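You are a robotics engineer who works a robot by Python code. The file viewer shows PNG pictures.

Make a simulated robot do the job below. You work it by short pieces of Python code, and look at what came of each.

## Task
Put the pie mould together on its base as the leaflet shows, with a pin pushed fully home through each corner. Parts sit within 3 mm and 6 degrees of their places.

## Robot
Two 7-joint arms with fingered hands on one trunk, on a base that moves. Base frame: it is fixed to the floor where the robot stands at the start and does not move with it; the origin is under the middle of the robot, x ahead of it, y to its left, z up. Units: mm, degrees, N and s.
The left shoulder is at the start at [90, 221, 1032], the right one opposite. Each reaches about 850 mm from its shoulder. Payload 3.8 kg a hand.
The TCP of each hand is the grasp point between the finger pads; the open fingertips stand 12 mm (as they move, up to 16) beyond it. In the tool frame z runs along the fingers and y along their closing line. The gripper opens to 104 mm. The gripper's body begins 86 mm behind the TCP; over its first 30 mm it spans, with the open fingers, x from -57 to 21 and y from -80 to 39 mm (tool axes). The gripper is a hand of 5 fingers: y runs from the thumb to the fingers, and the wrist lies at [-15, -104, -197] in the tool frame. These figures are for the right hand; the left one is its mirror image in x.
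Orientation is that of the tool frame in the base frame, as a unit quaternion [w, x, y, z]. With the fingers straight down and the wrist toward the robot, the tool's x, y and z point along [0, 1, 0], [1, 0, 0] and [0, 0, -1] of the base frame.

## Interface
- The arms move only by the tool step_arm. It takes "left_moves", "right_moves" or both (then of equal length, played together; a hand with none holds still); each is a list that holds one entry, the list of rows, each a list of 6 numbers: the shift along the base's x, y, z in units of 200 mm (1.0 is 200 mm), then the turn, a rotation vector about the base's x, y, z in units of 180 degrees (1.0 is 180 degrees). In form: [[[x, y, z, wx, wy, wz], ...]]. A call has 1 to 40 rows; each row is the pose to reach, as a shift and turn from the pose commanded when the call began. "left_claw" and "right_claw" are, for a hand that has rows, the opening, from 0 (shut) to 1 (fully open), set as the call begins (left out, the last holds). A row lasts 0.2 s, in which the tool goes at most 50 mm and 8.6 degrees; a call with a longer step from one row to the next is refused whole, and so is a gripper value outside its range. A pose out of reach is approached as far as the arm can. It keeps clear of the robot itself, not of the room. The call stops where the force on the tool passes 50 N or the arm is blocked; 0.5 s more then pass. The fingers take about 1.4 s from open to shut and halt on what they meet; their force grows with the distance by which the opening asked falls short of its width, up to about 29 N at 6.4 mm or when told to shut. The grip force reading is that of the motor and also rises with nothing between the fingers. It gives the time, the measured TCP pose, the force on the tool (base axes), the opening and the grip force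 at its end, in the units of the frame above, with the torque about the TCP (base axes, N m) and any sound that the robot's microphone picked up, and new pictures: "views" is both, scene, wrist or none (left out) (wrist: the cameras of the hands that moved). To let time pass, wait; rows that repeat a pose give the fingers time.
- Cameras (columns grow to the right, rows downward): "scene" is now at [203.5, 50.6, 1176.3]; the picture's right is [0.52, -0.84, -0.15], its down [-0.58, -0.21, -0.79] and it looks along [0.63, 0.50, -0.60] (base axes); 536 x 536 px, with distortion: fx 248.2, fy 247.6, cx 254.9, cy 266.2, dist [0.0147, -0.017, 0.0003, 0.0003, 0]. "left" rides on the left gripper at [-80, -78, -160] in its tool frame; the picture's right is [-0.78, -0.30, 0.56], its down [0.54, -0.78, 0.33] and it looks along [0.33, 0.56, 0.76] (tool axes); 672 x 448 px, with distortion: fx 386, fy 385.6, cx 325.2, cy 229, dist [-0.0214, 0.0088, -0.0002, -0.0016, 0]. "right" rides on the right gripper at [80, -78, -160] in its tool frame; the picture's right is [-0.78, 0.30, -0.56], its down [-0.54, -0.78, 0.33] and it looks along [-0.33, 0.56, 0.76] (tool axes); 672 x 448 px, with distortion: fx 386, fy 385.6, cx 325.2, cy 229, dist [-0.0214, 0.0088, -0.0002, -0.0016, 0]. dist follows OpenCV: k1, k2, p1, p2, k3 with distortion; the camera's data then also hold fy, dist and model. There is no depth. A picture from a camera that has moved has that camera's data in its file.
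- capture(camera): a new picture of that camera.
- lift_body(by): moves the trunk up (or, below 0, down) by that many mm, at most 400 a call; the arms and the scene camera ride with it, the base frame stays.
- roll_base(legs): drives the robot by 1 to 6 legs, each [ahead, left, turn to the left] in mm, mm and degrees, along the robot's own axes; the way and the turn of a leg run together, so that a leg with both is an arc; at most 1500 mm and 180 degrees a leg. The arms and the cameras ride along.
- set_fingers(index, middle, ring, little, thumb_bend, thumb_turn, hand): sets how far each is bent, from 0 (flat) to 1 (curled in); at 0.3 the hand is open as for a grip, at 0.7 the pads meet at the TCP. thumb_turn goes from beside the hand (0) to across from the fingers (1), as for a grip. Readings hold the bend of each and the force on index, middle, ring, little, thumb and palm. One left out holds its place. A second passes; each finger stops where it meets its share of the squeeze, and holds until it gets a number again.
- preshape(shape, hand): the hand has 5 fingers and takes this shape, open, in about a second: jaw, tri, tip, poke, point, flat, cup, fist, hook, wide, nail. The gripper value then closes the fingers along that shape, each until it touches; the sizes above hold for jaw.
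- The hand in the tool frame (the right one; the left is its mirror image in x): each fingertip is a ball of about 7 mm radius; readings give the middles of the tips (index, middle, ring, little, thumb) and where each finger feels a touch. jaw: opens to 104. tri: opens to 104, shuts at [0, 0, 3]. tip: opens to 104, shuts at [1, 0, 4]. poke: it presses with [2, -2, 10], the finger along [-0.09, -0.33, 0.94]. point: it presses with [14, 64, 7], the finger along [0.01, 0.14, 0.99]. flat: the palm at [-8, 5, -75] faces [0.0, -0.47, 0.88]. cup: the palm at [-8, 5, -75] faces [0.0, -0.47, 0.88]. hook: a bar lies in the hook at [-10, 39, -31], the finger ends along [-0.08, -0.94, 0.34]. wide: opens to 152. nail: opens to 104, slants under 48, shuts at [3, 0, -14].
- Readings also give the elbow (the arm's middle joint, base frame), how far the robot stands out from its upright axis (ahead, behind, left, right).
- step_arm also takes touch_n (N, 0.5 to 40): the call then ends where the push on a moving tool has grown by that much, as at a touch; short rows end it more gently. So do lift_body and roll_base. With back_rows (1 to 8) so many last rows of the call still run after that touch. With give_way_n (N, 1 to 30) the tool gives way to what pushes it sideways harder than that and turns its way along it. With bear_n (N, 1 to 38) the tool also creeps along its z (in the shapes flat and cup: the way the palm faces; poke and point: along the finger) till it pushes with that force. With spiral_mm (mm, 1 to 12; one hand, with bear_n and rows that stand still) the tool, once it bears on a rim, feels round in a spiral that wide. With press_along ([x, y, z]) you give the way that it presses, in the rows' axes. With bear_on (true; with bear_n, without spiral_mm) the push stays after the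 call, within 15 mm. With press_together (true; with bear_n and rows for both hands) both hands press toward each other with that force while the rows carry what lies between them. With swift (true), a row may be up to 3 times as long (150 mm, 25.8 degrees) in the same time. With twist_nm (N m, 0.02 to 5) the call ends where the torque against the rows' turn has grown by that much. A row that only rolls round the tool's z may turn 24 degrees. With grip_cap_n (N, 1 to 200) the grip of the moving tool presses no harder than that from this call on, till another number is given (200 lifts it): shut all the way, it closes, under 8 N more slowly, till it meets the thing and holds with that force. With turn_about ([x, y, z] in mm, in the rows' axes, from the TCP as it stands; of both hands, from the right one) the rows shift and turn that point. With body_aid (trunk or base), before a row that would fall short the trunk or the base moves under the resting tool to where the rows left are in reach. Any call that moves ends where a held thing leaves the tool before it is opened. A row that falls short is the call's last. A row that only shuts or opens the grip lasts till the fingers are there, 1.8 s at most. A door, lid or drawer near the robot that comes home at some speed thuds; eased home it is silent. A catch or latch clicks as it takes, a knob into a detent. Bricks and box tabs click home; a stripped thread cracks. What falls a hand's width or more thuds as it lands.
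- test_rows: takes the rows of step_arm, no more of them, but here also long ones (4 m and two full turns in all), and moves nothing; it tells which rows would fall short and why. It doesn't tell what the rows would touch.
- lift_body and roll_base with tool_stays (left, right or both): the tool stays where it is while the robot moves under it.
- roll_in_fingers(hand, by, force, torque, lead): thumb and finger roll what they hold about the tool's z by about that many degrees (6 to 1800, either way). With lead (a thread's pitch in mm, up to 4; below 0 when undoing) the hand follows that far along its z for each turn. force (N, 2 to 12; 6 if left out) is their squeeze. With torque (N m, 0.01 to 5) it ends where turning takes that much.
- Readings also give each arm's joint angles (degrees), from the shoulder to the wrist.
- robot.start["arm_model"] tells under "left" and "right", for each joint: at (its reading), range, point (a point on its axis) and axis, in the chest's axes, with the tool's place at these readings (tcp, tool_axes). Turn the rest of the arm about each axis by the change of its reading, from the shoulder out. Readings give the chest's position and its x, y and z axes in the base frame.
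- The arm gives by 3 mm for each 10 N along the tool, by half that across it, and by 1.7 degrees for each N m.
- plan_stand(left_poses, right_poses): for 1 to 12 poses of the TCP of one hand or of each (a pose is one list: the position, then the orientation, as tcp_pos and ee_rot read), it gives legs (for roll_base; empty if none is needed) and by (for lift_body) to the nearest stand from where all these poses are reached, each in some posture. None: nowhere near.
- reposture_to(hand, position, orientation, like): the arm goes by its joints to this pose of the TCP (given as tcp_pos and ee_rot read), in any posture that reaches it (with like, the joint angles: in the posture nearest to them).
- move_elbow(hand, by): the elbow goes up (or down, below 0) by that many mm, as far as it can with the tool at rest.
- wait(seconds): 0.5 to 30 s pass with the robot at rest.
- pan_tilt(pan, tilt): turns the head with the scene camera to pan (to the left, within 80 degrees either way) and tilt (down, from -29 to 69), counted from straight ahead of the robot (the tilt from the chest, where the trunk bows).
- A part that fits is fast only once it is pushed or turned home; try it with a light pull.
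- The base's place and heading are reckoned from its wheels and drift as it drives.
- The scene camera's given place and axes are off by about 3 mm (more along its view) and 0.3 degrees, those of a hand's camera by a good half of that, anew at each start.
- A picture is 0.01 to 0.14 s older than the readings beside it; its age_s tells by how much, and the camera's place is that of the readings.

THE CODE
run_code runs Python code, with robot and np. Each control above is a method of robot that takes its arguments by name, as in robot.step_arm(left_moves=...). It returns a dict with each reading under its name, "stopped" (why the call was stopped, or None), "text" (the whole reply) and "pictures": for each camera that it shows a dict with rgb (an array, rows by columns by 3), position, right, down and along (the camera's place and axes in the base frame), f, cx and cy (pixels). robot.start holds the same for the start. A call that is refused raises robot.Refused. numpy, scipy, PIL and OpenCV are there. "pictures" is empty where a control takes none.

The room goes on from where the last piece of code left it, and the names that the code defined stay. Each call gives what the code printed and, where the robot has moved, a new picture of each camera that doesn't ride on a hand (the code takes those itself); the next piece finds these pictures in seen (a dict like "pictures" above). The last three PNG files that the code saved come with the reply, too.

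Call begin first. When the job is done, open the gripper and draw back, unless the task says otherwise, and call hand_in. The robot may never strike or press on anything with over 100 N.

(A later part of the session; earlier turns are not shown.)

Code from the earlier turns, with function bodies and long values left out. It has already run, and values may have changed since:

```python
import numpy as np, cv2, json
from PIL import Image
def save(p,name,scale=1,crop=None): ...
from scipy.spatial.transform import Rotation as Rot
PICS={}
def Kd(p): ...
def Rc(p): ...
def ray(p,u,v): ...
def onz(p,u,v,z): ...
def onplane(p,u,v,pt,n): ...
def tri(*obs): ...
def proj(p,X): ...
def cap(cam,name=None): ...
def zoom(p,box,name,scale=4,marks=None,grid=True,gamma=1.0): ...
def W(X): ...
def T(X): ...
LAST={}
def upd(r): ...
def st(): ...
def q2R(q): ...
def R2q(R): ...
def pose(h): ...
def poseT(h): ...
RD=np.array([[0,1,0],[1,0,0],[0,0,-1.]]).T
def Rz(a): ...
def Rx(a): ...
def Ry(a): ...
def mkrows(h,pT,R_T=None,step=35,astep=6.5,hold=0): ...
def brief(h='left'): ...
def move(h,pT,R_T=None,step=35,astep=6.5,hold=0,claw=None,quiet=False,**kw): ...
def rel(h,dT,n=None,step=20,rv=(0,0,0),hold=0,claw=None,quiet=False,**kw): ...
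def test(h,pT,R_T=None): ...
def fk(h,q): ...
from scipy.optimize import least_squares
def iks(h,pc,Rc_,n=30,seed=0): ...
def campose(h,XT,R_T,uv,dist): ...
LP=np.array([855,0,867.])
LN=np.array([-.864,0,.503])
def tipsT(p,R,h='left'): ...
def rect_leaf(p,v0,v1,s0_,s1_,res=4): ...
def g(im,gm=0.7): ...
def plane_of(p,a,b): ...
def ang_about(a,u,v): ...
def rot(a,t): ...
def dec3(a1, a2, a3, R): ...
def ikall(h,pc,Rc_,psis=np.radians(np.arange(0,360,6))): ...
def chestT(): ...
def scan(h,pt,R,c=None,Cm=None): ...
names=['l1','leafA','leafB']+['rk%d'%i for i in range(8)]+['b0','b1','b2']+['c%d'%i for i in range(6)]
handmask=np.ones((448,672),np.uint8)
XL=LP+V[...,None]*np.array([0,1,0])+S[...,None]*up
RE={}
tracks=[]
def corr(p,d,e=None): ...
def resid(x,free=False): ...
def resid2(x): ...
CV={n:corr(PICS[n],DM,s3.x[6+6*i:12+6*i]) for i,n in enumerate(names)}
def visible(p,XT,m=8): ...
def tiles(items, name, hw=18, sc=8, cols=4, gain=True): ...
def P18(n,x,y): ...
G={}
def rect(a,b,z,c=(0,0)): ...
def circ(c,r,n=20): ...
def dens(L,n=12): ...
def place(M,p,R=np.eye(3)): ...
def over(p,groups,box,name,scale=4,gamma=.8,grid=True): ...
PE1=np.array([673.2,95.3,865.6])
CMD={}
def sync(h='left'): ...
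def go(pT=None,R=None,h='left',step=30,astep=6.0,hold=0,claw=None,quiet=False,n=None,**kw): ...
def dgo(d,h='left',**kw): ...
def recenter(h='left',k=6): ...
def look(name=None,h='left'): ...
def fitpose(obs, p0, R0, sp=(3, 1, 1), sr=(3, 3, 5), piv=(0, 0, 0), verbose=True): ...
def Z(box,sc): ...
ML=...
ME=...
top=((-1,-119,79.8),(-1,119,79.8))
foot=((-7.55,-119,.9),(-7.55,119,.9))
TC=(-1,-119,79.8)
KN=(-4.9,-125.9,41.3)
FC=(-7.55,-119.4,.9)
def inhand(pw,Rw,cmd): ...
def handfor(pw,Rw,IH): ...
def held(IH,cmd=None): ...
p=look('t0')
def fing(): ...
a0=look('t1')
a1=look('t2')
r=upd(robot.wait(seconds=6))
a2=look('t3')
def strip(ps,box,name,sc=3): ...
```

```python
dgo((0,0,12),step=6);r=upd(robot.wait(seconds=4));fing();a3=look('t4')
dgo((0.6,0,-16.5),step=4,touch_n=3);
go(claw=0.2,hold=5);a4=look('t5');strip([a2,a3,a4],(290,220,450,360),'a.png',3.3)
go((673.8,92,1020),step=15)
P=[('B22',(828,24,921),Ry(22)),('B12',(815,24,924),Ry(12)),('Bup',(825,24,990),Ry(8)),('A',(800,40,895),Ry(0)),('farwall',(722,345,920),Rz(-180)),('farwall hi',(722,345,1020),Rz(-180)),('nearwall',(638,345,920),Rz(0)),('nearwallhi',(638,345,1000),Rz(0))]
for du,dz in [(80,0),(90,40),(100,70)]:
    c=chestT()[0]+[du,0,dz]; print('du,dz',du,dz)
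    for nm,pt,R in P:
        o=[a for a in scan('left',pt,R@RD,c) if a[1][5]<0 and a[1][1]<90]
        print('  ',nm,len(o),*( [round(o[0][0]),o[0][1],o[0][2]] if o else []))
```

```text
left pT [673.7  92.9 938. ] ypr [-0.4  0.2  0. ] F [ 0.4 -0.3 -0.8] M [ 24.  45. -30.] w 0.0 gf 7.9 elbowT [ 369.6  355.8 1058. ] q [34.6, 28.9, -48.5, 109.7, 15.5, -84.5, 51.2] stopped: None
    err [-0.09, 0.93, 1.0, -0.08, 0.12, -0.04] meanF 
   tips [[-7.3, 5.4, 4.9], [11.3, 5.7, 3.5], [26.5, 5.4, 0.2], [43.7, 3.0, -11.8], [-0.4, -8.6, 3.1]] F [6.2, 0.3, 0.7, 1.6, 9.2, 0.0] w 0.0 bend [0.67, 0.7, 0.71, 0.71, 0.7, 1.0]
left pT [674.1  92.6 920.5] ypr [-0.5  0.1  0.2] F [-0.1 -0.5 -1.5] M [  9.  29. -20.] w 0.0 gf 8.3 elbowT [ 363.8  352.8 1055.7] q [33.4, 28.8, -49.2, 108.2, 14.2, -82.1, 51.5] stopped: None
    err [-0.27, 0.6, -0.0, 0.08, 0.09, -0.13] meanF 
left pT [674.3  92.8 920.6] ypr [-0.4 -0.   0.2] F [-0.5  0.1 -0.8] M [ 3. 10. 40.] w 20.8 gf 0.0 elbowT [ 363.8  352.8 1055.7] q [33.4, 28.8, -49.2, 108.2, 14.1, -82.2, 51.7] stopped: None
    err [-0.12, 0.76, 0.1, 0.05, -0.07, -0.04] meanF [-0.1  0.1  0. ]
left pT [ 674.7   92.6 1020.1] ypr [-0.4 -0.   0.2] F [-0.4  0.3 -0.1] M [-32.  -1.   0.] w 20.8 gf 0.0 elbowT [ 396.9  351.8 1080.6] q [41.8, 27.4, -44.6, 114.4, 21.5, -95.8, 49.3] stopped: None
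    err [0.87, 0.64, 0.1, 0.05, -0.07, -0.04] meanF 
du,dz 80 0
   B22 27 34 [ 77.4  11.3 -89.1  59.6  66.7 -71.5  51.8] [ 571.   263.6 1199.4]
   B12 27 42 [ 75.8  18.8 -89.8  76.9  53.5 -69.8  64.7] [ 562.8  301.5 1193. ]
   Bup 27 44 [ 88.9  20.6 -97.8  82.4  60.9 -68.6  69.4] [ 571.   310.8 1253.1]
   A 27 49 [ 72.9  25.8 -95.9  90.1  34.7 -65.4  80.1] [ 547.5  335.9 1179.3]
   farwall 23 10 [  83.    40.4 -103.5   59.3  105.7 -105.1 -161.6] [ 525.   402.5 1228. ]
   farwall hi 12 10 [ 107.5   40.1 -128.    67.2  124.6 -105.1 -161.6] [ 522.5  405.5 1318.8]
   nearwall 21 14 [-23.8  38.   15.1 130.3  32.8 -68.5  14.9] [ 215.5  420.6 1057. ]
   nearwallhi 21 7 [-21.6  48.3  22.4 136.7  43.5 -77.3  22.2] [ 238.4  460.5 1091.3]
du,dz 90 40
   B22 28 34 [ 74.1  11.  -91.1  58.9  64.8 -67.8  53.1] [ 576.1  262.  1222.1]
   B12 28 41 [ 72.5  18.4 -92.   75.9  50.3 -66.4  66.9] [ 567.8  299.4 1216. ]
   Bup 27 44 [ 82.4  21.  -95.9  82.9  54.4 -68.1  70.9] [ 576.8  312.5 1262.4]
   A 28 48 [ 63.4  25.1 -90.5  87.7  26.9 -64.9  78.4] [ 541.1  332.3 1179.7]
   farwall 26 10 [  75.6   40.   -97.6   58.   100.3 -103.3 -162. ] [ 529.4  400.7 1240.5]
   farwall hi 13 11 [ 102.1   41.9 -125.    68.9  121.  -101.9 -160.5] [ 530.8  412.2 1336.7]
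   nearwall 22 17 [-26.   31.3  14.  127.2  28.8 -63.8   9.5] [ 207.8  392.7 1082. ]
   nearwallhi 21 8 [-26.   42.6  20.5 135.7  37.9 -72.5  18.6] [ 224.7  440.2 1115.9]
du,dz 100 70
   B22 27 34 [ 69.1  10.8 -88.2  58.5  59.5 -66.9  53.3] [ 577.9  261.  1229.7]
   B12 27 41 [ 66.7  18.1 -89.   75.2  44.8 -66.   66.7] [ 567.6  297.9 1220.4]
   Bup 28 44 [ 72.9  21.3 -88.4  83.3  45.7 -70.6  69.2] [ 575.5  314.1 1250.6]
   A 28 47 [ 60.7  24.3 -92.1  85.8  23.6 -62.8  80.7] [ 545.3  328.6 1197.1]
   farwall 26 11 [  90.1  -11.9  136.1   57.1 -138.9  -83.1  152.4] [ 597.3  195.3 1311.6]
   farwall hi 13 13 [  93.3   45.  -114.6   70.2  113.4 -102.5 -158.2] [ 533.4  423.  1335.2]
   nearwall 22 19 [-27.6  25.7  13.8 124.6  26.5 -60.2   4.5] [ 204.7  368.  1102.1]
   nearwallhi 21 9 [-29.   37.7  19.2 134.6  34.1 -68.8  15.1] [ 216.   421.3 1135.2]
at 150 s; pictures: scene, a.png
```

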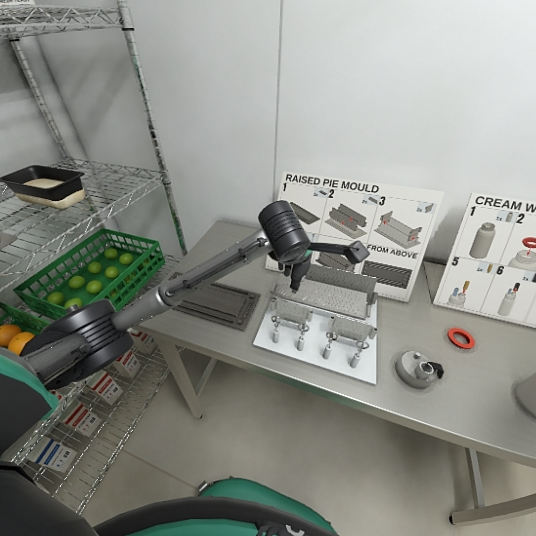

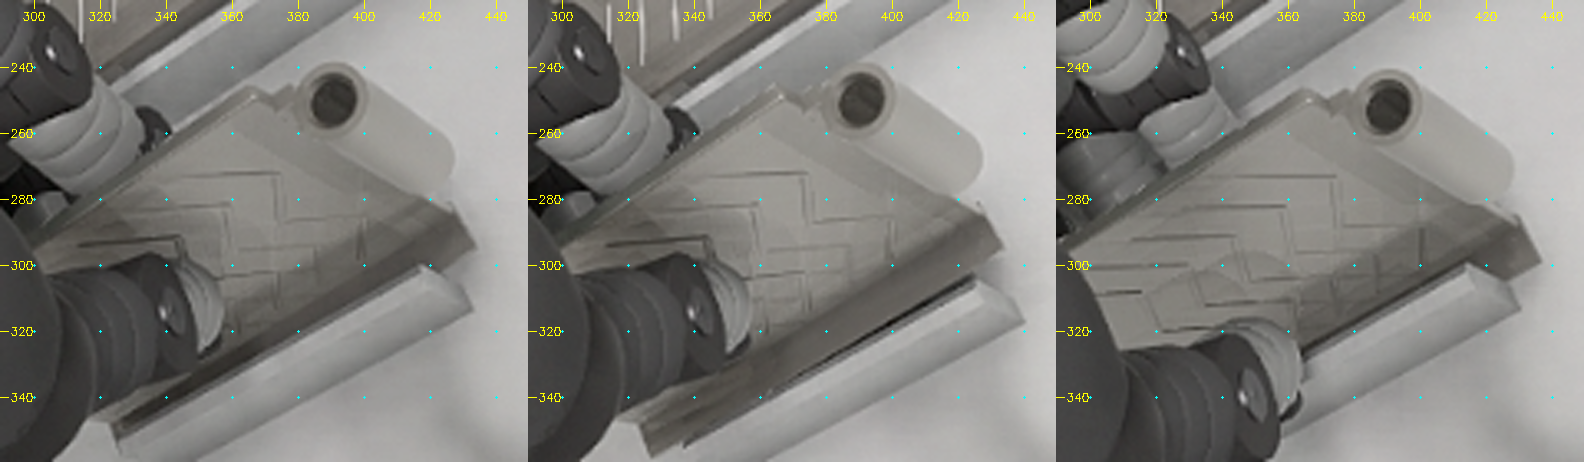

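```python
X3D=[T(tri(*[(CV[n],u,v) for n,u,v in t])[0]) for t in tracks]
def rectL(p,mask=None):
    Xw=W(XL.reshape(-1,3));cc=(Xw-p['position'])@Rc(p)
    ok=(cc[:,2]>50)&(np.abs(cc[:,0]/cc[:,2])<1)&(np.abs(cc[:,1]/cc[:,2])<.7)
    K,d=Kd(p);x=cc[:,0]/cc[:,2];y=cc[:,1]/cc[:,2];r2=x*x+y*y;k=1+d[0]*r2+d[1]*r2*r2
    uv=np.c_[K[0,0]*(x*k+2*d[2]*x*y+d[3]*(r2+2*x*x))+K[0,2],K[1,1]*(y*k+d[2]*(r2+2*y*y)+2*d[3]*x*y)+K[1,2]]
    uv[~ok]=-10;uv=uv.reshape(*XL.shape[:2],2).astype(np.float32);gr=cv2.cvtColor(p['rgb'],cv2.COLOR_RGB2GRAY)
    return cv2.GaussianBlur(cv2.remap(gr,uv[...,0],uv[...,1],cv2.INTER_CUBIC).astype(np.float32),(0,0),1.0),cv2.remap(handmask if mask is None else mask,uv[...,0],uv[...,1],cv2.INTER_NEAREST)
upL=np.array([.503,0,.864])
def pl2px(X): return (215-X[1])*1.5,(295-(X-LP)@upL)*1.5
TPL=[]
for t,X in zip(tracks,X3D):
    n,u,v=[o for r_ in ['leafA','leafB','rk2','rk0','rk1','rk5']+names for o in t if o[0]==r_][0]
    x,y=pl2px(T(onplane(PICS[n],u,v,W(LP),W(LN))));TPL.append((cv2.getRectSubPix(RE[n][0],(29,29),(x,y)),X))
def pnp_cam(p,obs3,obs2,sp=1.5,sr=.3,sg=.2):
    def f(e): return np.r_[((proj(corr(p,np.zeros(6),e),W(obs3))-obs2)/sg).ravel(),e[:3]/sp,e[3:]/sr]
    s=least_squares(f,np.zeros(6),loss='soft_l1');return s.x,np.sqrt(np.mean((s.fun[:-6]*sg)**2))
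def leafreg(p,mask=None,sw=12,sp=3,sr=.5):
    im,mk=rectL(p,mask);o3=[];o2=[]
    for tp,X in TPL:
        x,y=pl2px(T(onplane(p,*proj(p,W(X)),W(LP),W(LN))));x,y=int(round(x)),int(round(y))
        if not(14+sw<=x<im.shape[1]-15-sw and 14+sw<=y<im.shape[0]-15-sw) or mk[y-17:y+18,x-17:x+18].min()==0: continue
        c=cv2.matchTemplate(im[y-14-sw:y+15+sw,x-14-sw:x+15+sw],tp,cv2.TM_CCOEFF_NORMED);j,i=np.unravel_index(c.argmax(),c.shape)
        if c.max()<.88 or not(0<i<2*sw and 0<j<2*sw): continue
        dx=.5*(c[j,i-1]-c[j,i+1])/(c[j,i-1]-2*c[j,i]+c[j,i+1]);dy=.5*(c[j-1,i]-c[j+1,i])/(c[j-1,i]-2*c[j,i]+c[j+1,i])
        o3.append(X);o2.append(proj(p,W(LP+(215-(x+i-sw+dx)/1.5)*np.array([0,1,0])+(295-(y+j-sw+dy)/1.5)*upL)))
    if len(o3)<6: print('few',len(o3));return p,None
    e,rms=pnp_cam(p,np.array(o3),np.array(o2),sp,sr);q=corr(p,np.zeros(6),e)
    et=None
    if 'cmd' in p:
        Re=Rot.from_rotvec(np.radians(e[3:])).as_matrix();tcp=W(p['cmd'][0]);et=np.r_[T(q['position']+Re@(tcp-p['position'])-tcp),T(e[3:])]
    print('leafreg n',len(o3),'rms %.2f'%rms,'cam',np.round(np.r_[T(e[:3]),T(e[3:])],2).tolist(),'tcp',None if et is None else np.round(et,2).tolist());return q,et
for n in ['d0','d1']: leafreg(CV[n])
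p=look();leafreg(p);leafreg(p['raw'])
upd(robot.lift_body(by=40));r=upd(robot.roll_base(legs=[[90,0,0]]));print(r['stopped'],LAST['robot x, y, heading']);st();sync();brief();print(chestT())
p=look();leafreg(p)
```

```text
leafreg n 20 rms 0.07 cam [0.71, -1.66, 1.38, -0.14, 0.05, 0.05] tcp [0.49, -1.98, 1.1, -0.14, 0.05, 0.05]
leafreg n 36 rms 0.09 cam [1.04, -1.82, 0.86, -0.04, 0.09, 0.14] tcp [0.59, -1.74, 0.68, -0.04, 0.09, 0.14]
leafreg n 20 rms 0.09 cam [0.23, 0.43, -0.22, 0.0, -0.02, 0.04] tcp [0.22, 0.49, -0.19, 0.0, -0.02, 0.04]
leafreg n 20 rms 0.07 cam [0.48, 0.16, -0.01, 0.0, 0.07, -0.06] tcp None
None [263.3, 99.4, 17.2]
left pT [ 763.5   93.  1060.1] ypr [-0.1 -0.   0.2] F [-0.1 -1.4 -0.1] M [-35.  21. -10.] w 20.8 gf 0.0 elbowT [ 459.4  312.  1084.7] q [32.9, 18.0, -34.9, 113.2, 12.0, -98.3, 38.6] stopped: None
(array([ 252.5,   13.3, 1312.6]), array([[ 1., -0.,  0.],
       [ 0.,  1., -0.],
       [-0.,  0.,  1.]]))
leafreg n 39 rms 0.08 cam [1.05, 0.03, -0.27, -0.0, 0.1, -0.12] tcp [0.93, -0.14, -0.42, -0.0, 0.1, -0.12]
at 153 s; pictures: scene
```

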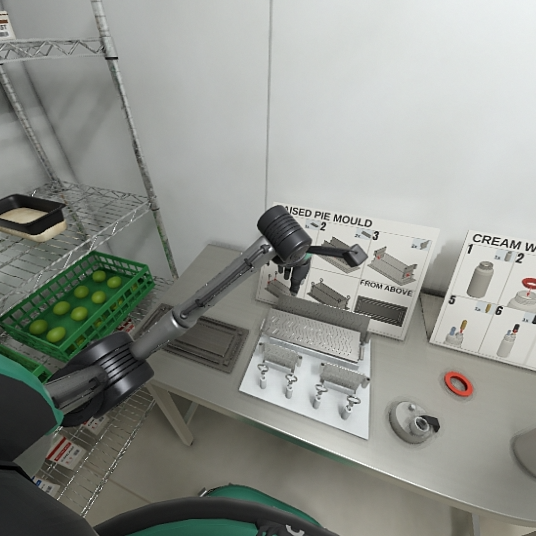

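```python
def vsync(name=None,gain=1.0):
    p=look(name);q,et=leafreg(p)
    if et is not None:
        pc,R=CMD['left'];CMD['left']=(pc+gain*et[:3],Rot.from_rotvec(np.radians(gain*et[3:])).as_matrix()@R);q['cmd']=CMD['left']
    if name: CV[name]=q
    return q
vsync()
R22=Ry(22)@RD
go((815,26.5,1020),R22,claw=0.26,hold=3);p=vsync('e0')
go((834,26.5,962),R22,step=15);p=vsync('e1')
pBw=np.array([803.5,27.4,868]);RBw=Ry(24.7)
pAw=np.array([728,42.7,886]);RAw=Rz(.7)@Ry(75.5)
over(p,[place(ML,pBw,RBw),place(ML,pAw,RAw)],(250,30,672,448),'a.png',3)
```

```text
leafreg n 39 rms 0.10 cam [1.23, 0.22, 0.07, -0.02, 0.13, -0.13] tcp [1.05, -0.01, -0.13, -0.02, 0.13, -0.13]
left pT [ 813.8   27.4 1020.7] ypr [-0.1 21.8 -0.2] F [-0.1  0.6  0.6] M [ 48. -46.  10.] w 25.7 gf 0.1 elbowT [ 541.6  236.7 1159.7] q [54.7, 4.7, -44.2, 71.1, 29.2, -97.3, 39.4] stopped: None
    err [-1.21, 0.88, 0.7, -0.17, -0.21, -0.02] meanF [ 0.6 -0.3 -0.5]
leafreg n 25 rms 0.15 cam [-0.02, 1.2, 0.92, -0.16, -0.06, -0.08] tcp [0.28, 0.66, 0.7, -0.16, -0.06, -0.08]
left pT [831.   25.1 961.6] ypr [-0.1 21.8 -0.2] F [ 0.7 -0.5  0.2] M [ 10. -35.  20.] w 25.7 gf 0.1 elbowT [ 538.1  226.6 1150.8] q [53.6, 2.1, -45.5, 59.9, 27.2, -87.4, 36.7] stopped: None
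    err [-3.02, -1.41, -0.4, -0.17, -0.21, -0.02] meanF 
leafreg n 17 rms 0.13 cam [-0.37, -0.54, -0.31, -0.08, -0.09, 0.0] tcp [-0.08, -0.79, -0.4, -0.08, -0.09, 0.0]
at 156 s; pictures: scene, a.png
```

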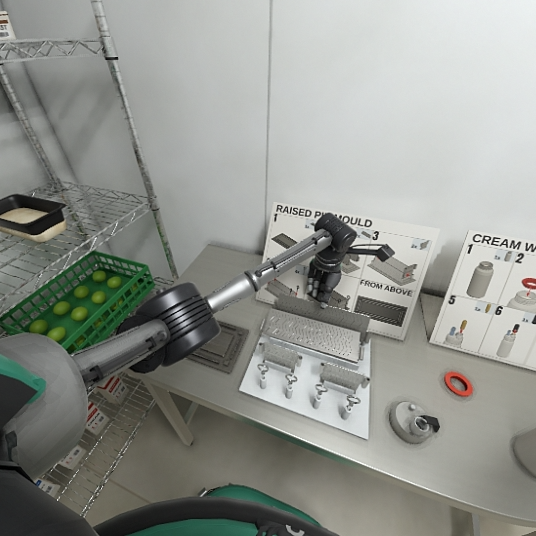

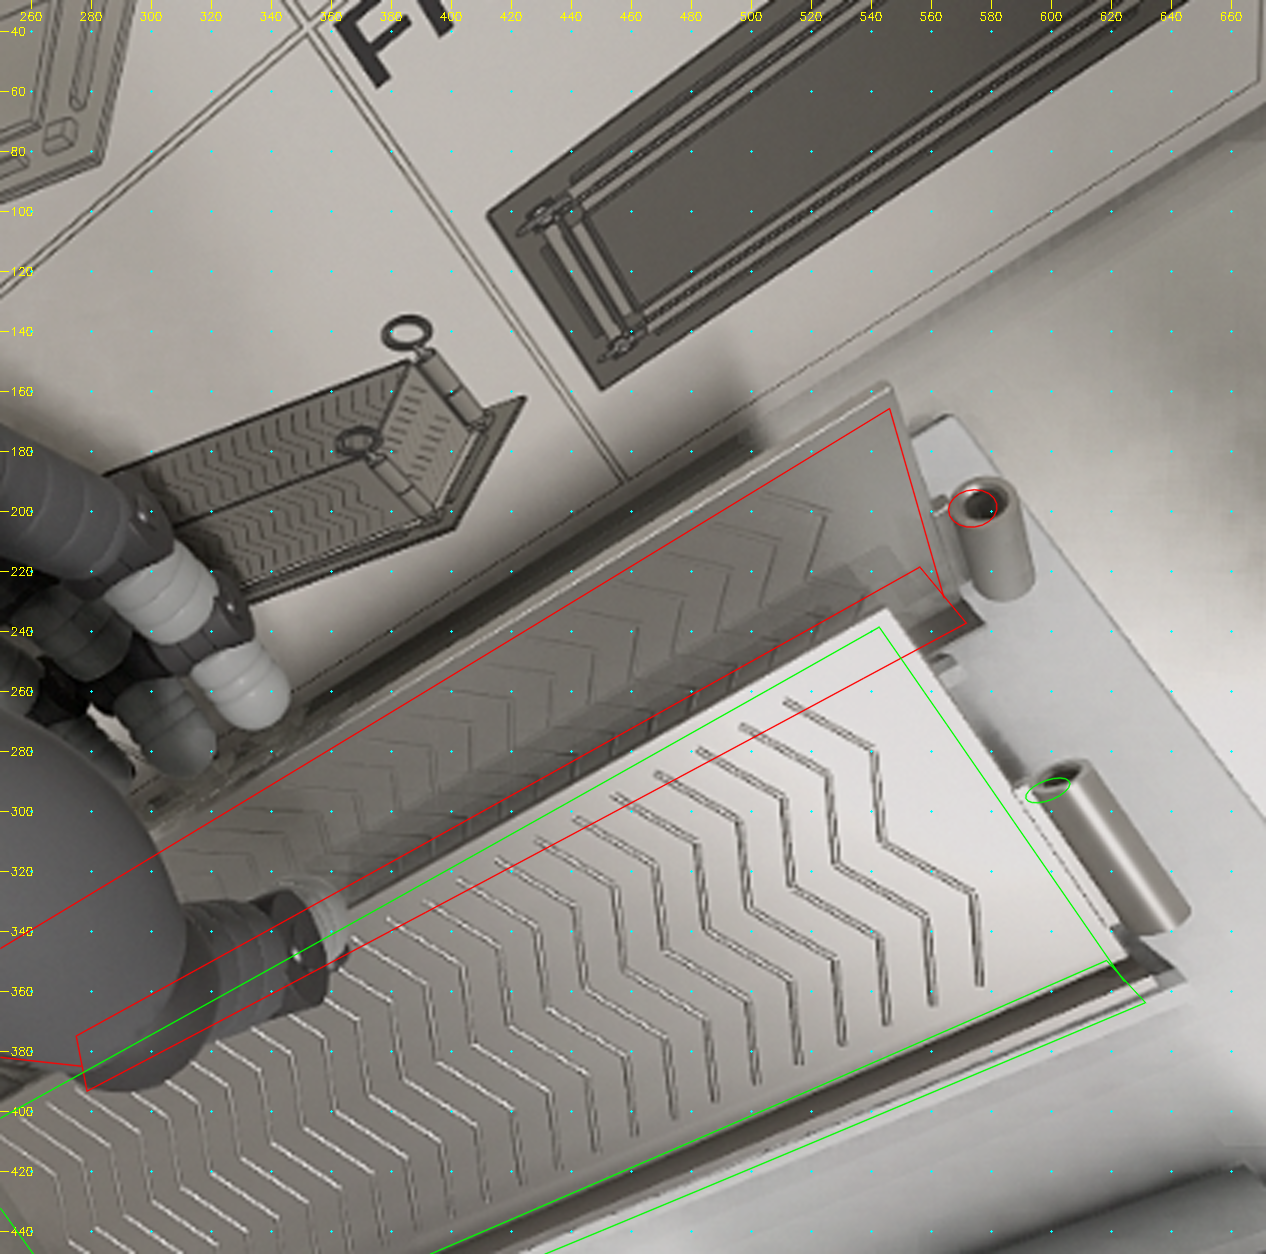

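```python
for n in ['d0','d1']: CV[n]=leafreg(CV[n])[0]
CV['d2']=leafreg(CV['d2'])[0]
z=Z((250,30),3);p=CV['e1'];q18=lambda x,y:((x+.5)/1.8-.5,(y+.5)/1.8-.5)
TCL=(-1,119,79.8)
pBw,RBw=fitpose([(p,'p',TC,z(891,387)),(p,'p',KN,z(983,500)),(p,'p',FC,z(986,622)),(p,'l',top,z(500,619)),(CV['d1'],'p',TC,(501,120.5)),(CV['d1'],'p',KN,(532,154.5)),(CV['d1'],'p',FC,(544.5,194)),(CV['d0'],'p',TCL,q18(670,316),.7),(CV['d2'],'p',TCL,(284.5,169.5),.7)],pBw,RBw,sp=(5,5,5),sr=(3,5,3));print(pBw,Rot.from_matrix(RBw).as_euler('ZYX',degrees=True))
pAw,RAw=fitpose([(p,'p',TC,z(887,608)),(p,'p',FC,z(1157,982),1),(CV['d1'],'p',TC,(512,178.7)),(CV['d1'],'p',FC,(577,260.5),1),(CV['d0'],'p',TCL,q18(698,405),.7),(CV['d2'],'p',TCL,(340,179.5),.7),(CV['d2'],'p',TC,(289,33.5),.7),(CV['d2'],'p',(-7.55,119.4,.9),(421.5,138.5),1)],pAw,RAw,sp=(5,5,5),sr=(3,5,3));print(pAw,Rot.from_matrix(RAw).as_euler('ZYX',degrees=True), 'top',pAw+RAw@[0,0,80])
gp=pBw+RBw@[1.5,-1,57];print(gp)
go(gp,R22,step=6,touch_n=4);p=vsync('e2')
over(p,[place(ML,pBw,RBw),place(ML,pAw,RAw)],(250,30,672,448),'a.png',3)
```

```text
leafreg n 20 rms 0.07 cam [0.71, -1.66, 1.38, -0.14, 0.05, 0.05] tcp [0.49, -1.98, 1.1, -0.14, 0.05, 0.05]
leafreg n 36 rms 0.09 cam [1.04, -1.82, 0.86, -0.04, 0.09, 0.14] tcp [0.59, -1.74, 0.68, -0.04, 0.09, 0.14]
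leafreg n 39 rms 0.09 cam [1.39, -0.72, 0.04, -0.03, -0.08, 0.02] tcp None
dx [-0.7, -2.51, 0.4, -0.61, 3.51, -0.5] sd [0.37, 0.14, 0.42, 0.16, 0.23, 0.14] res [-0.3, -0.4, -0.0, -1.7, -1.1, 0.1, 3.2, -1.1, -0.6, -0.5, -1.8, 2.3, 2.7, -0.2, -1.5, -1.0, 2.1]
[802.8  24.9 868.4] [-0.8 28.2 -0.7]
dx [2.1, -2.93, 0.02, -0.09, 0.77, -0.08] sd [0.26, 0.19, 0.74, 0.2, 0.63, 0.11] res [-0.2, -0.6, -0.5, 0.8, 0.2, -0.4, 0.3, 1.3, 0.2, -0.3, -0.7, 0.4, 0.0, -0.0, 1.8, -0.5]
[730.1  39.8 886. ] [ 0.3 76.3 -0.3] top [807.8  40.6 905. ]
[831.1  24.2 917.9]
left pT [829.6  24.1 917.8] ypr [ 0.1 21.7  0.2] F [-1.2 -0.1  1.3] M [ -5. -82.   0.] w 26.0 gf 0.1 elbowT [ 529.7  218.4 1141.6] q [51.2, 0.9, -46.7, 55.5, 25.5, -81.7, 36.5] stopped: None
    err [-1.44, -0.14, -0.13, 0.17, -0.26, 0.08] meanF 
leafreg n 10 rms 0.15 cam [-3.18, -1.65, -0.18, 0.37, -0.06, 0.18] tcp [-3.26, -0.43, 0.37, 0.37, -0.06, 0.18]
at 159 s; pictures: scene, a.png
```

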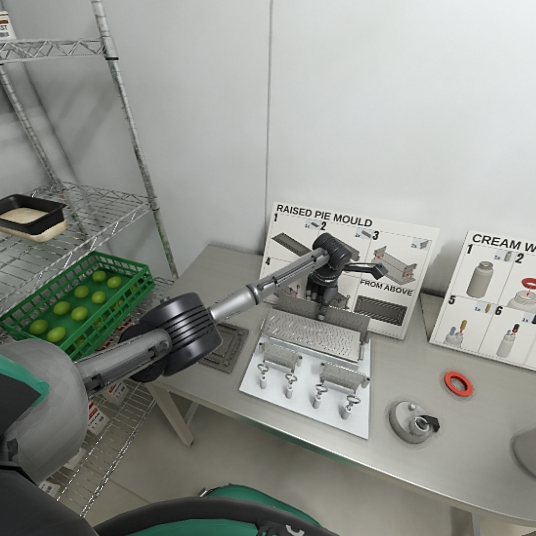

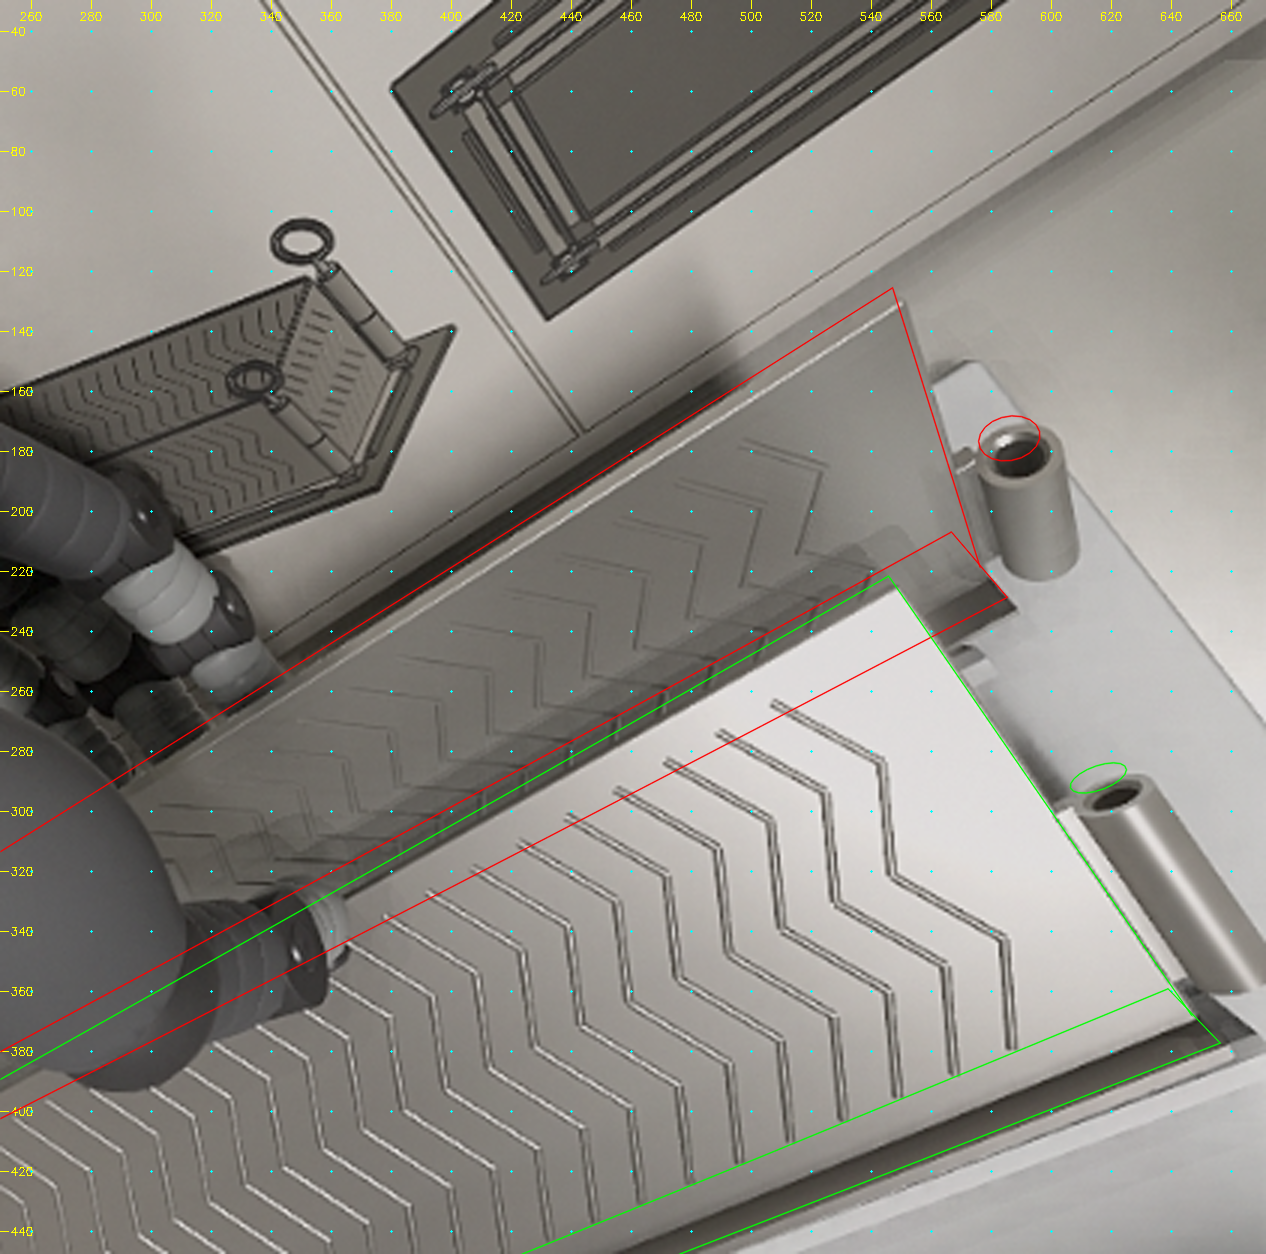

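```python
CMD['left']=(gp.copy(),R22)
go(gp,Ry(26)@RD,quiet=True)
go(claw=0.0,hold=6,grip_cap_n=10);fing();a0=look('f0')
def about(piv,Rr):
    p,R=CMD['left'];return np.array(piv)+Rr@(p-piv),Rr@R
piv=np.array([803,25,866.])
for k in range(2):
    pp,R=about(piv,Ry(-6));go(pp+[0,0,1.0],R,n=3,touch_n=5);fing()
a1=look('f1');strip([a0,a1],(300,100,672,400),'a.png',2.2)
```

```text
left pT [829.6  24.7 916.9] ypr [-0.3 26.1 -0.1] F [-0.2 -0.4  0. ] M [-108.   23. -160.] w 1.9 gf 10.0 elbowT [ 539.2  205.8 1154. ] q [54.2, -1.8, -45.4, 48.0, 28.0, -82.4, 33.3] stopped: None
    err [-1.46, 0.49, -1.03, -0.07, 0.12, -0.24] meanF [-0.3  0.   0.2]
   tips [[-5.7, 3.8, 3.1], [10.7, 3.8, 3.0], [27.7, 3.1, 1.2], [43.2, 2.9, -12.1], [-0.8, -10.1, 3.7]] F [2.2, 2.0, 2.9, 2.0, 9.1, 0.1] w 1.9 bend [0.71, 0.71, 0.71, 0.71, 0.68, 1.0]
left pT [823.1  23.8 920.8] ypr [-0.2 20.  -0.1] F [ 1.1  0.1 -1.5] M [ -38.  -20. -140.] w 1.5 gf 9.9 elbowT [ 524.5  229.2 1135.9] q [49.0, 2.8, -46.9, 61.1, 24.4, -82.4, 38.0] stopped: None
    err [-2.34, -0.44, -0.78, -0.05, 0.01, -0.19] meanF 
   tips [[-5.7, 3.8, 3.1], [11.4, 4.3, 4.3], [27.7, 3.1, 1.2], [43.2, 2.9, -12.1], [-0.8, -10.1, 3.7]] F [2.1, 2.7, 3.0, 1.0, 7.3, 0.1] w 1.5 bend [0.71, 0.71, 0.71, 0.71, 0.68, 1.0]
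left pT [818.1  26.2 924.2] ypr [-0.3 14.3 -0.2] F [-0.6  0.3 -1.8] M [-10.   3. -90.] w 0.0 gf 10.5 elbowT [ 511.5  250.7 1119. ] q [45.8, 7.4, -50.0, 71.0, 21.8, -80.8, 42.9] stopped: None
    err [-1.39, 2.05, -0.42, -0.17, 0.32, -0.29] meanF 
   tips [[-5.0, 3.8, 3.0], [11.4, 4.3, 4.3], [27.7, 3.1, 1.2], [43.0, 2.7, -12.2], [-0.8, -10.1, 3.7]] F [2.6, 2.2, 2.0, 1.3, 8.3, 0.0] w 0.0 bend [0.71, 0.71, 0.71, 0.72, 0.68, 1.0]
at 164 s; pictures: scene, a.png
```

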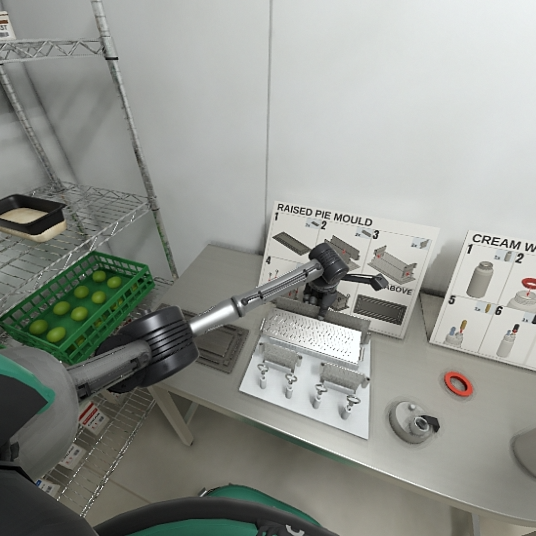

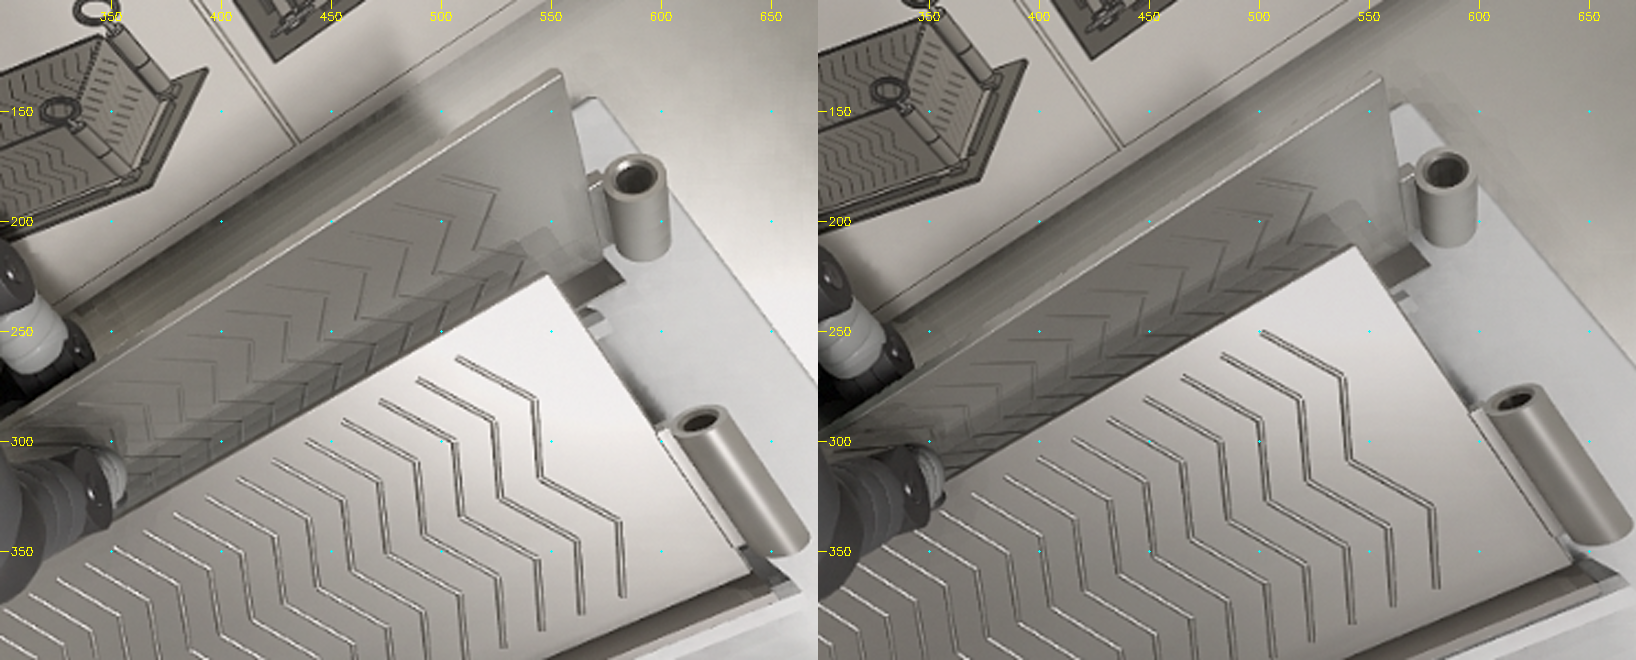

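```python
dgo((1.5,0,12),step=3,touch_n=4,hold=0);fing()
dgo((2.5,0,14),step=3,touch_n=4);fing();a2=look('f2')
r=upd(robot.wait(seconds=6));fing();print(T(r['left_mean force']));a3=look('f3')
strip([a2,a3],(300,100,672,400),'a.png',2.2)
```

```text
left pT [820.1  23.8 936.1] ypr [ 0.  13.8 -0. ] F [-0.2 -0.4 -1.9] M [ -57.   18. -160.] w 0.5 gf 10.3 elbowT [ 516.9  253.7 1124. ] q [46.6, 7.3, -49.6, 72.0, 21.9, -82.4, 43.1] stopped: None
    err [-0.94, -0.44, -0.52, -0.05, -0.19, 0.01] meanF 
   tips [[-4.9, 2.8, 3.4], [9.8, 4.2, 3.5], [28.7, 2.2, 0.1], [43.3, 2.7, -11.6], [-0.8, -10.1, 3.7]] F [2.1, 2.2, 2.6, 2.1, 8.7, 0.0] w 0.5 bend [0.71, 0.71, 0.71, 0.71, 0.68, 1.0]
left pT [822.5  25.2 951. ] ypr [ 0.2 13.8 -0. ] F [ 1.7 -0.7 -2. ] M [  -9.  -29. -100.] w 0.0 gf 9.8 elbowT [ 518.9  248.5 1127.3] q [47.6, 7.3, -49.0, 72.9, 22.2, -84.1, 42.9] stopped: None
    err [-1.01, 1.0, 0.38, -0.03, -0.19, 0.17] meanF 
   tips [[-6.1, 3.4, 2.9], [9.8, 4.2, 3.5], [27.2, 2.7, 0.0], [42.2, 0.5, -13.2], [-0.8, -10.1, 3.7]] F [3.3, 3.5, 2.8, 0.0, 8.7, 0.0] w 0.0 bend [0.71, 0.71, 0.71, 0.72, 0.68, 1.0]
   tips [[-4.1, 3.9, 3.1], [9.8, 4.2, 3.5], [28.2, 1.6, 0.4], [42.2, 0.5, -13.2], [-0.8, -10.1, 3.7]] F [4.2, 3.3, 1.7, 0.0, 8.6, 0.0] w 0.0 bend [0.71, 0.71, 0.71, 0.72, 0.68, 1.0]
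[ 0.9 -0.  -2.1]
at 172 s; pictures: scene, a.png
```

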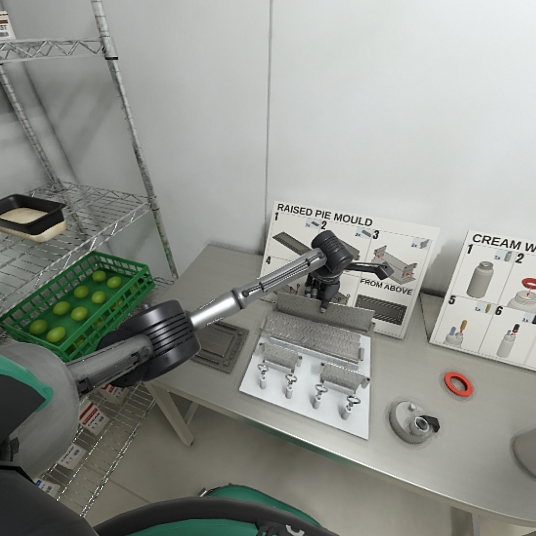

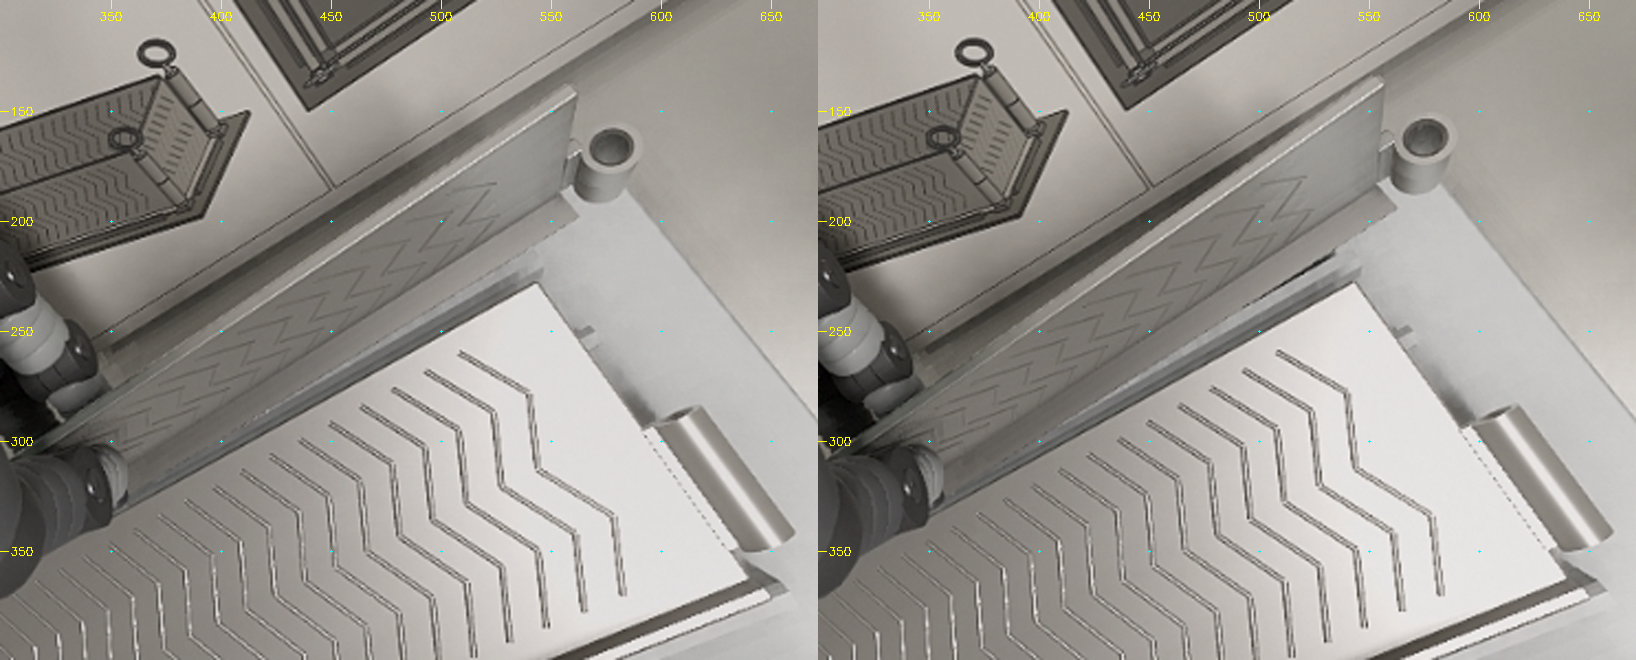

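```python
p=CV['f3'];z=lambda X,Y:Z((300,100),2.2)(X-818,Y)
pg=pBw+RBw@[0,0,57]
pw0=CMD['left'][0]+[-3,1,-57]
pw,Rw=fitpose([(p,'p',TC,z(1381,78),.7),(p,'p',KN,z(1425,137),.7),(p,'p',FC,z(1396,208),.7),(p,'l',top,z(1000,327),.7),(p,'l',foot,z(1100,397),1)],pw0,np.eye(3),sp=(1,1,1),sr=(3,15,6),piv=(0,0,57));print(pw,Rot.from_matrix(Rw).as_euler('ZYX',degrees=True))
print([pw+Rw@[a,b,0] for a in(-7.7,7.7) for b in(-119,119)])
over(p,[place(ML,pw,Rw)],(290,110,640,360),'a.png',4)
s=cap('scene');over(s,[place(ML,pw,Rw),place(ML,pAw,RAw)],(250,250,400,380),'b.png',7)
```

```text
dx [2.59, 0.11, 0.49, -2.09, 1.21, 1.31] sd [0.44, 0.3, 0.94, 0.31, 0.3, 0.24] res [-0.7, -1.2, 0.2, -0.3, 0.4, 1.6, 2.3, -2.0]
[822.   23.2 894.2] [ 1.3  1.2 -2.1]
[array([817. , -95.9, 898.6]), array([811.5, 141.9, 890. ]), array([832.4, -95.5, 898.3]), array([826.9, 142.3, 889.7])]
at 172 s; pictures: a.png, b.png
```

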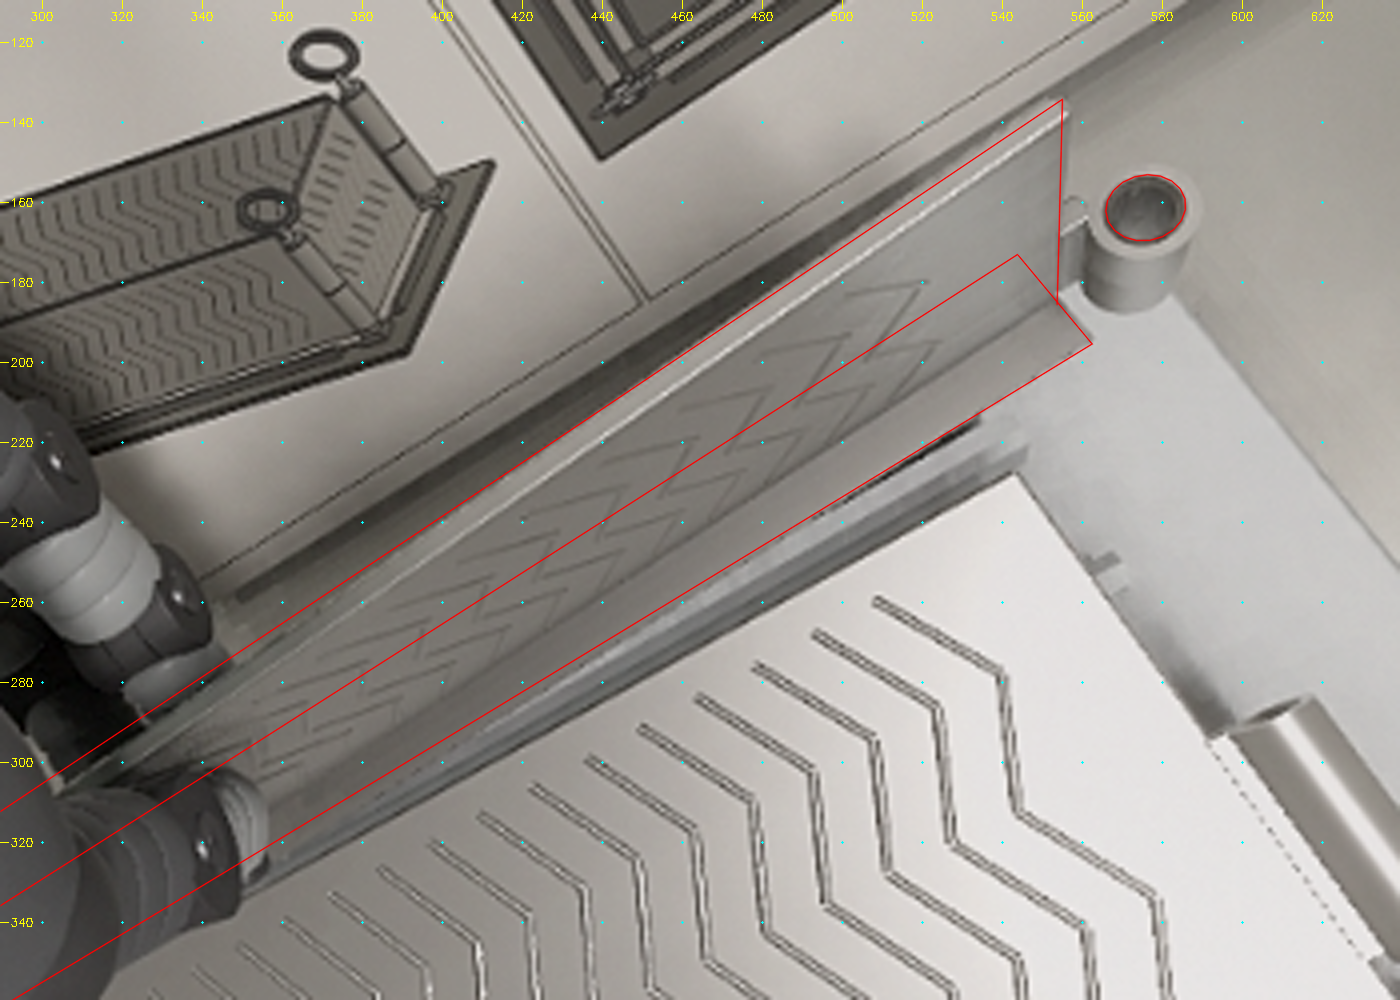

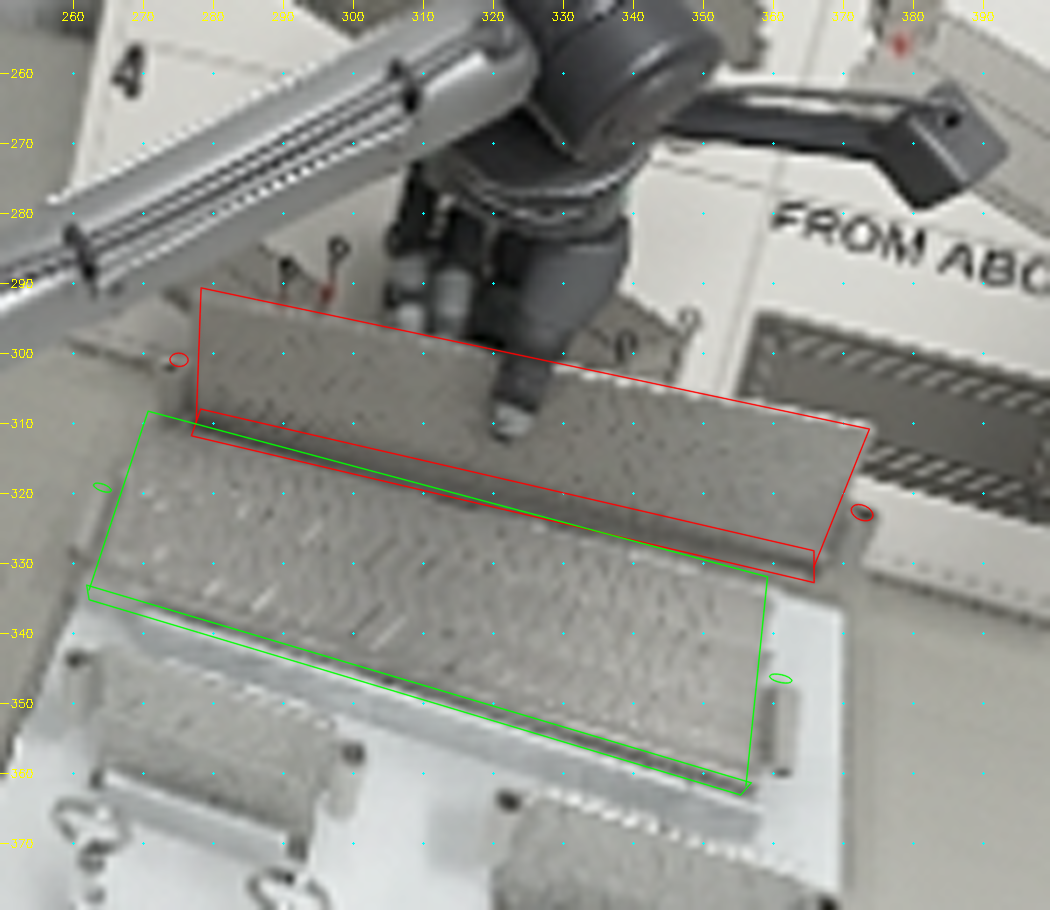

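```python
p0=CMD['left'][0]
go(p0+[9,0,5],Ry(6)@RD,n=6,hold=2);fing();a0=look('f4')
go(p0+[10,0,12],RD,n=4,hold=3);fing();a1=look('f5')
r=upd(robot.wait(seconds=4));fing();print(T(r['left_mean force']));a2=look('f6')
strip([a0,a1,a2],(300,100,640,380),'a.png',1.6)
```

```text
left pT [831.6  23.4 955. ] ypr [0.5 6.3 0.3] F [-0.5  0.6 -2.9] M [0. 0. 0.] w 0.0 gf 10.1 elbowT [ 510.   262.6 1117.6] q [45.6, 9.4, -50.6, 78.0, 16.7, -80.6, 46.3] stopped: None
    err [-0.92, -0.76, -0.62, 0.33, 0.35, 0.47] meanF [ 0.1  0.2 -1.5]
   tips [[-6.3, 5.0, 3.8], [11.0, 3.6, 4.1], [28.2, 1.6, 0.4], [42.2, 0.5, -13.2], [0.5, -9.4, 1.9]] F [5.0, 2.0, 0.6, 0.0, 7.4, 0.0] w 0.0 bend [0.7, 0.71, 0.71, 0.72, 0.68, 1.0]
left pT [830.8  24.7 962.2] ypr [ 0.4 -0.   0.2] F [ 0.1 -0.3 -0.6] M [ 10. -35.  20.] w 0.0 gf 10.2 elbowT [ 502.   272.5 1111.4] q [43.2, 11.9, -51.8, 83.9, 11.6, -78.2, 49.5] stopped: None
    err [-2.77, 0.55, -0.42, 0.16, -0.02, 0.37] meanF [ 0.1  0.2 -1.6]
   tips [[-5.7, 4.8, 3.8], [11.0, 3.6, 4.1], [28.2, 1.6, 0.4], [42.2, 0.5, -13.2], [0.5, -9.4, 1.9]] F [5.1, 1.9, 0.7, 0.0, 7.7, 0.0] w 0.0 bend [0.7, 0.71, 0.71, 0.72, 0.68, 1.0]
   tips [[-5.9, 4.6, 3.2], [11.2, 3.2, 4.5], [28.2, 1.6, 0.4], [42.2, 0.5, -13.2], [0.0, -9.1, 2.3]] F [5.1, 2.2, 0.7, 0.0, 7.9, 0.0] w 0.0 bend [0.71, 0.71, 0.71, 0.72, 0.68, 1.0]
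[-0.1  0.1 -1.8]
at 180 s; pictures: scene, a.png
```

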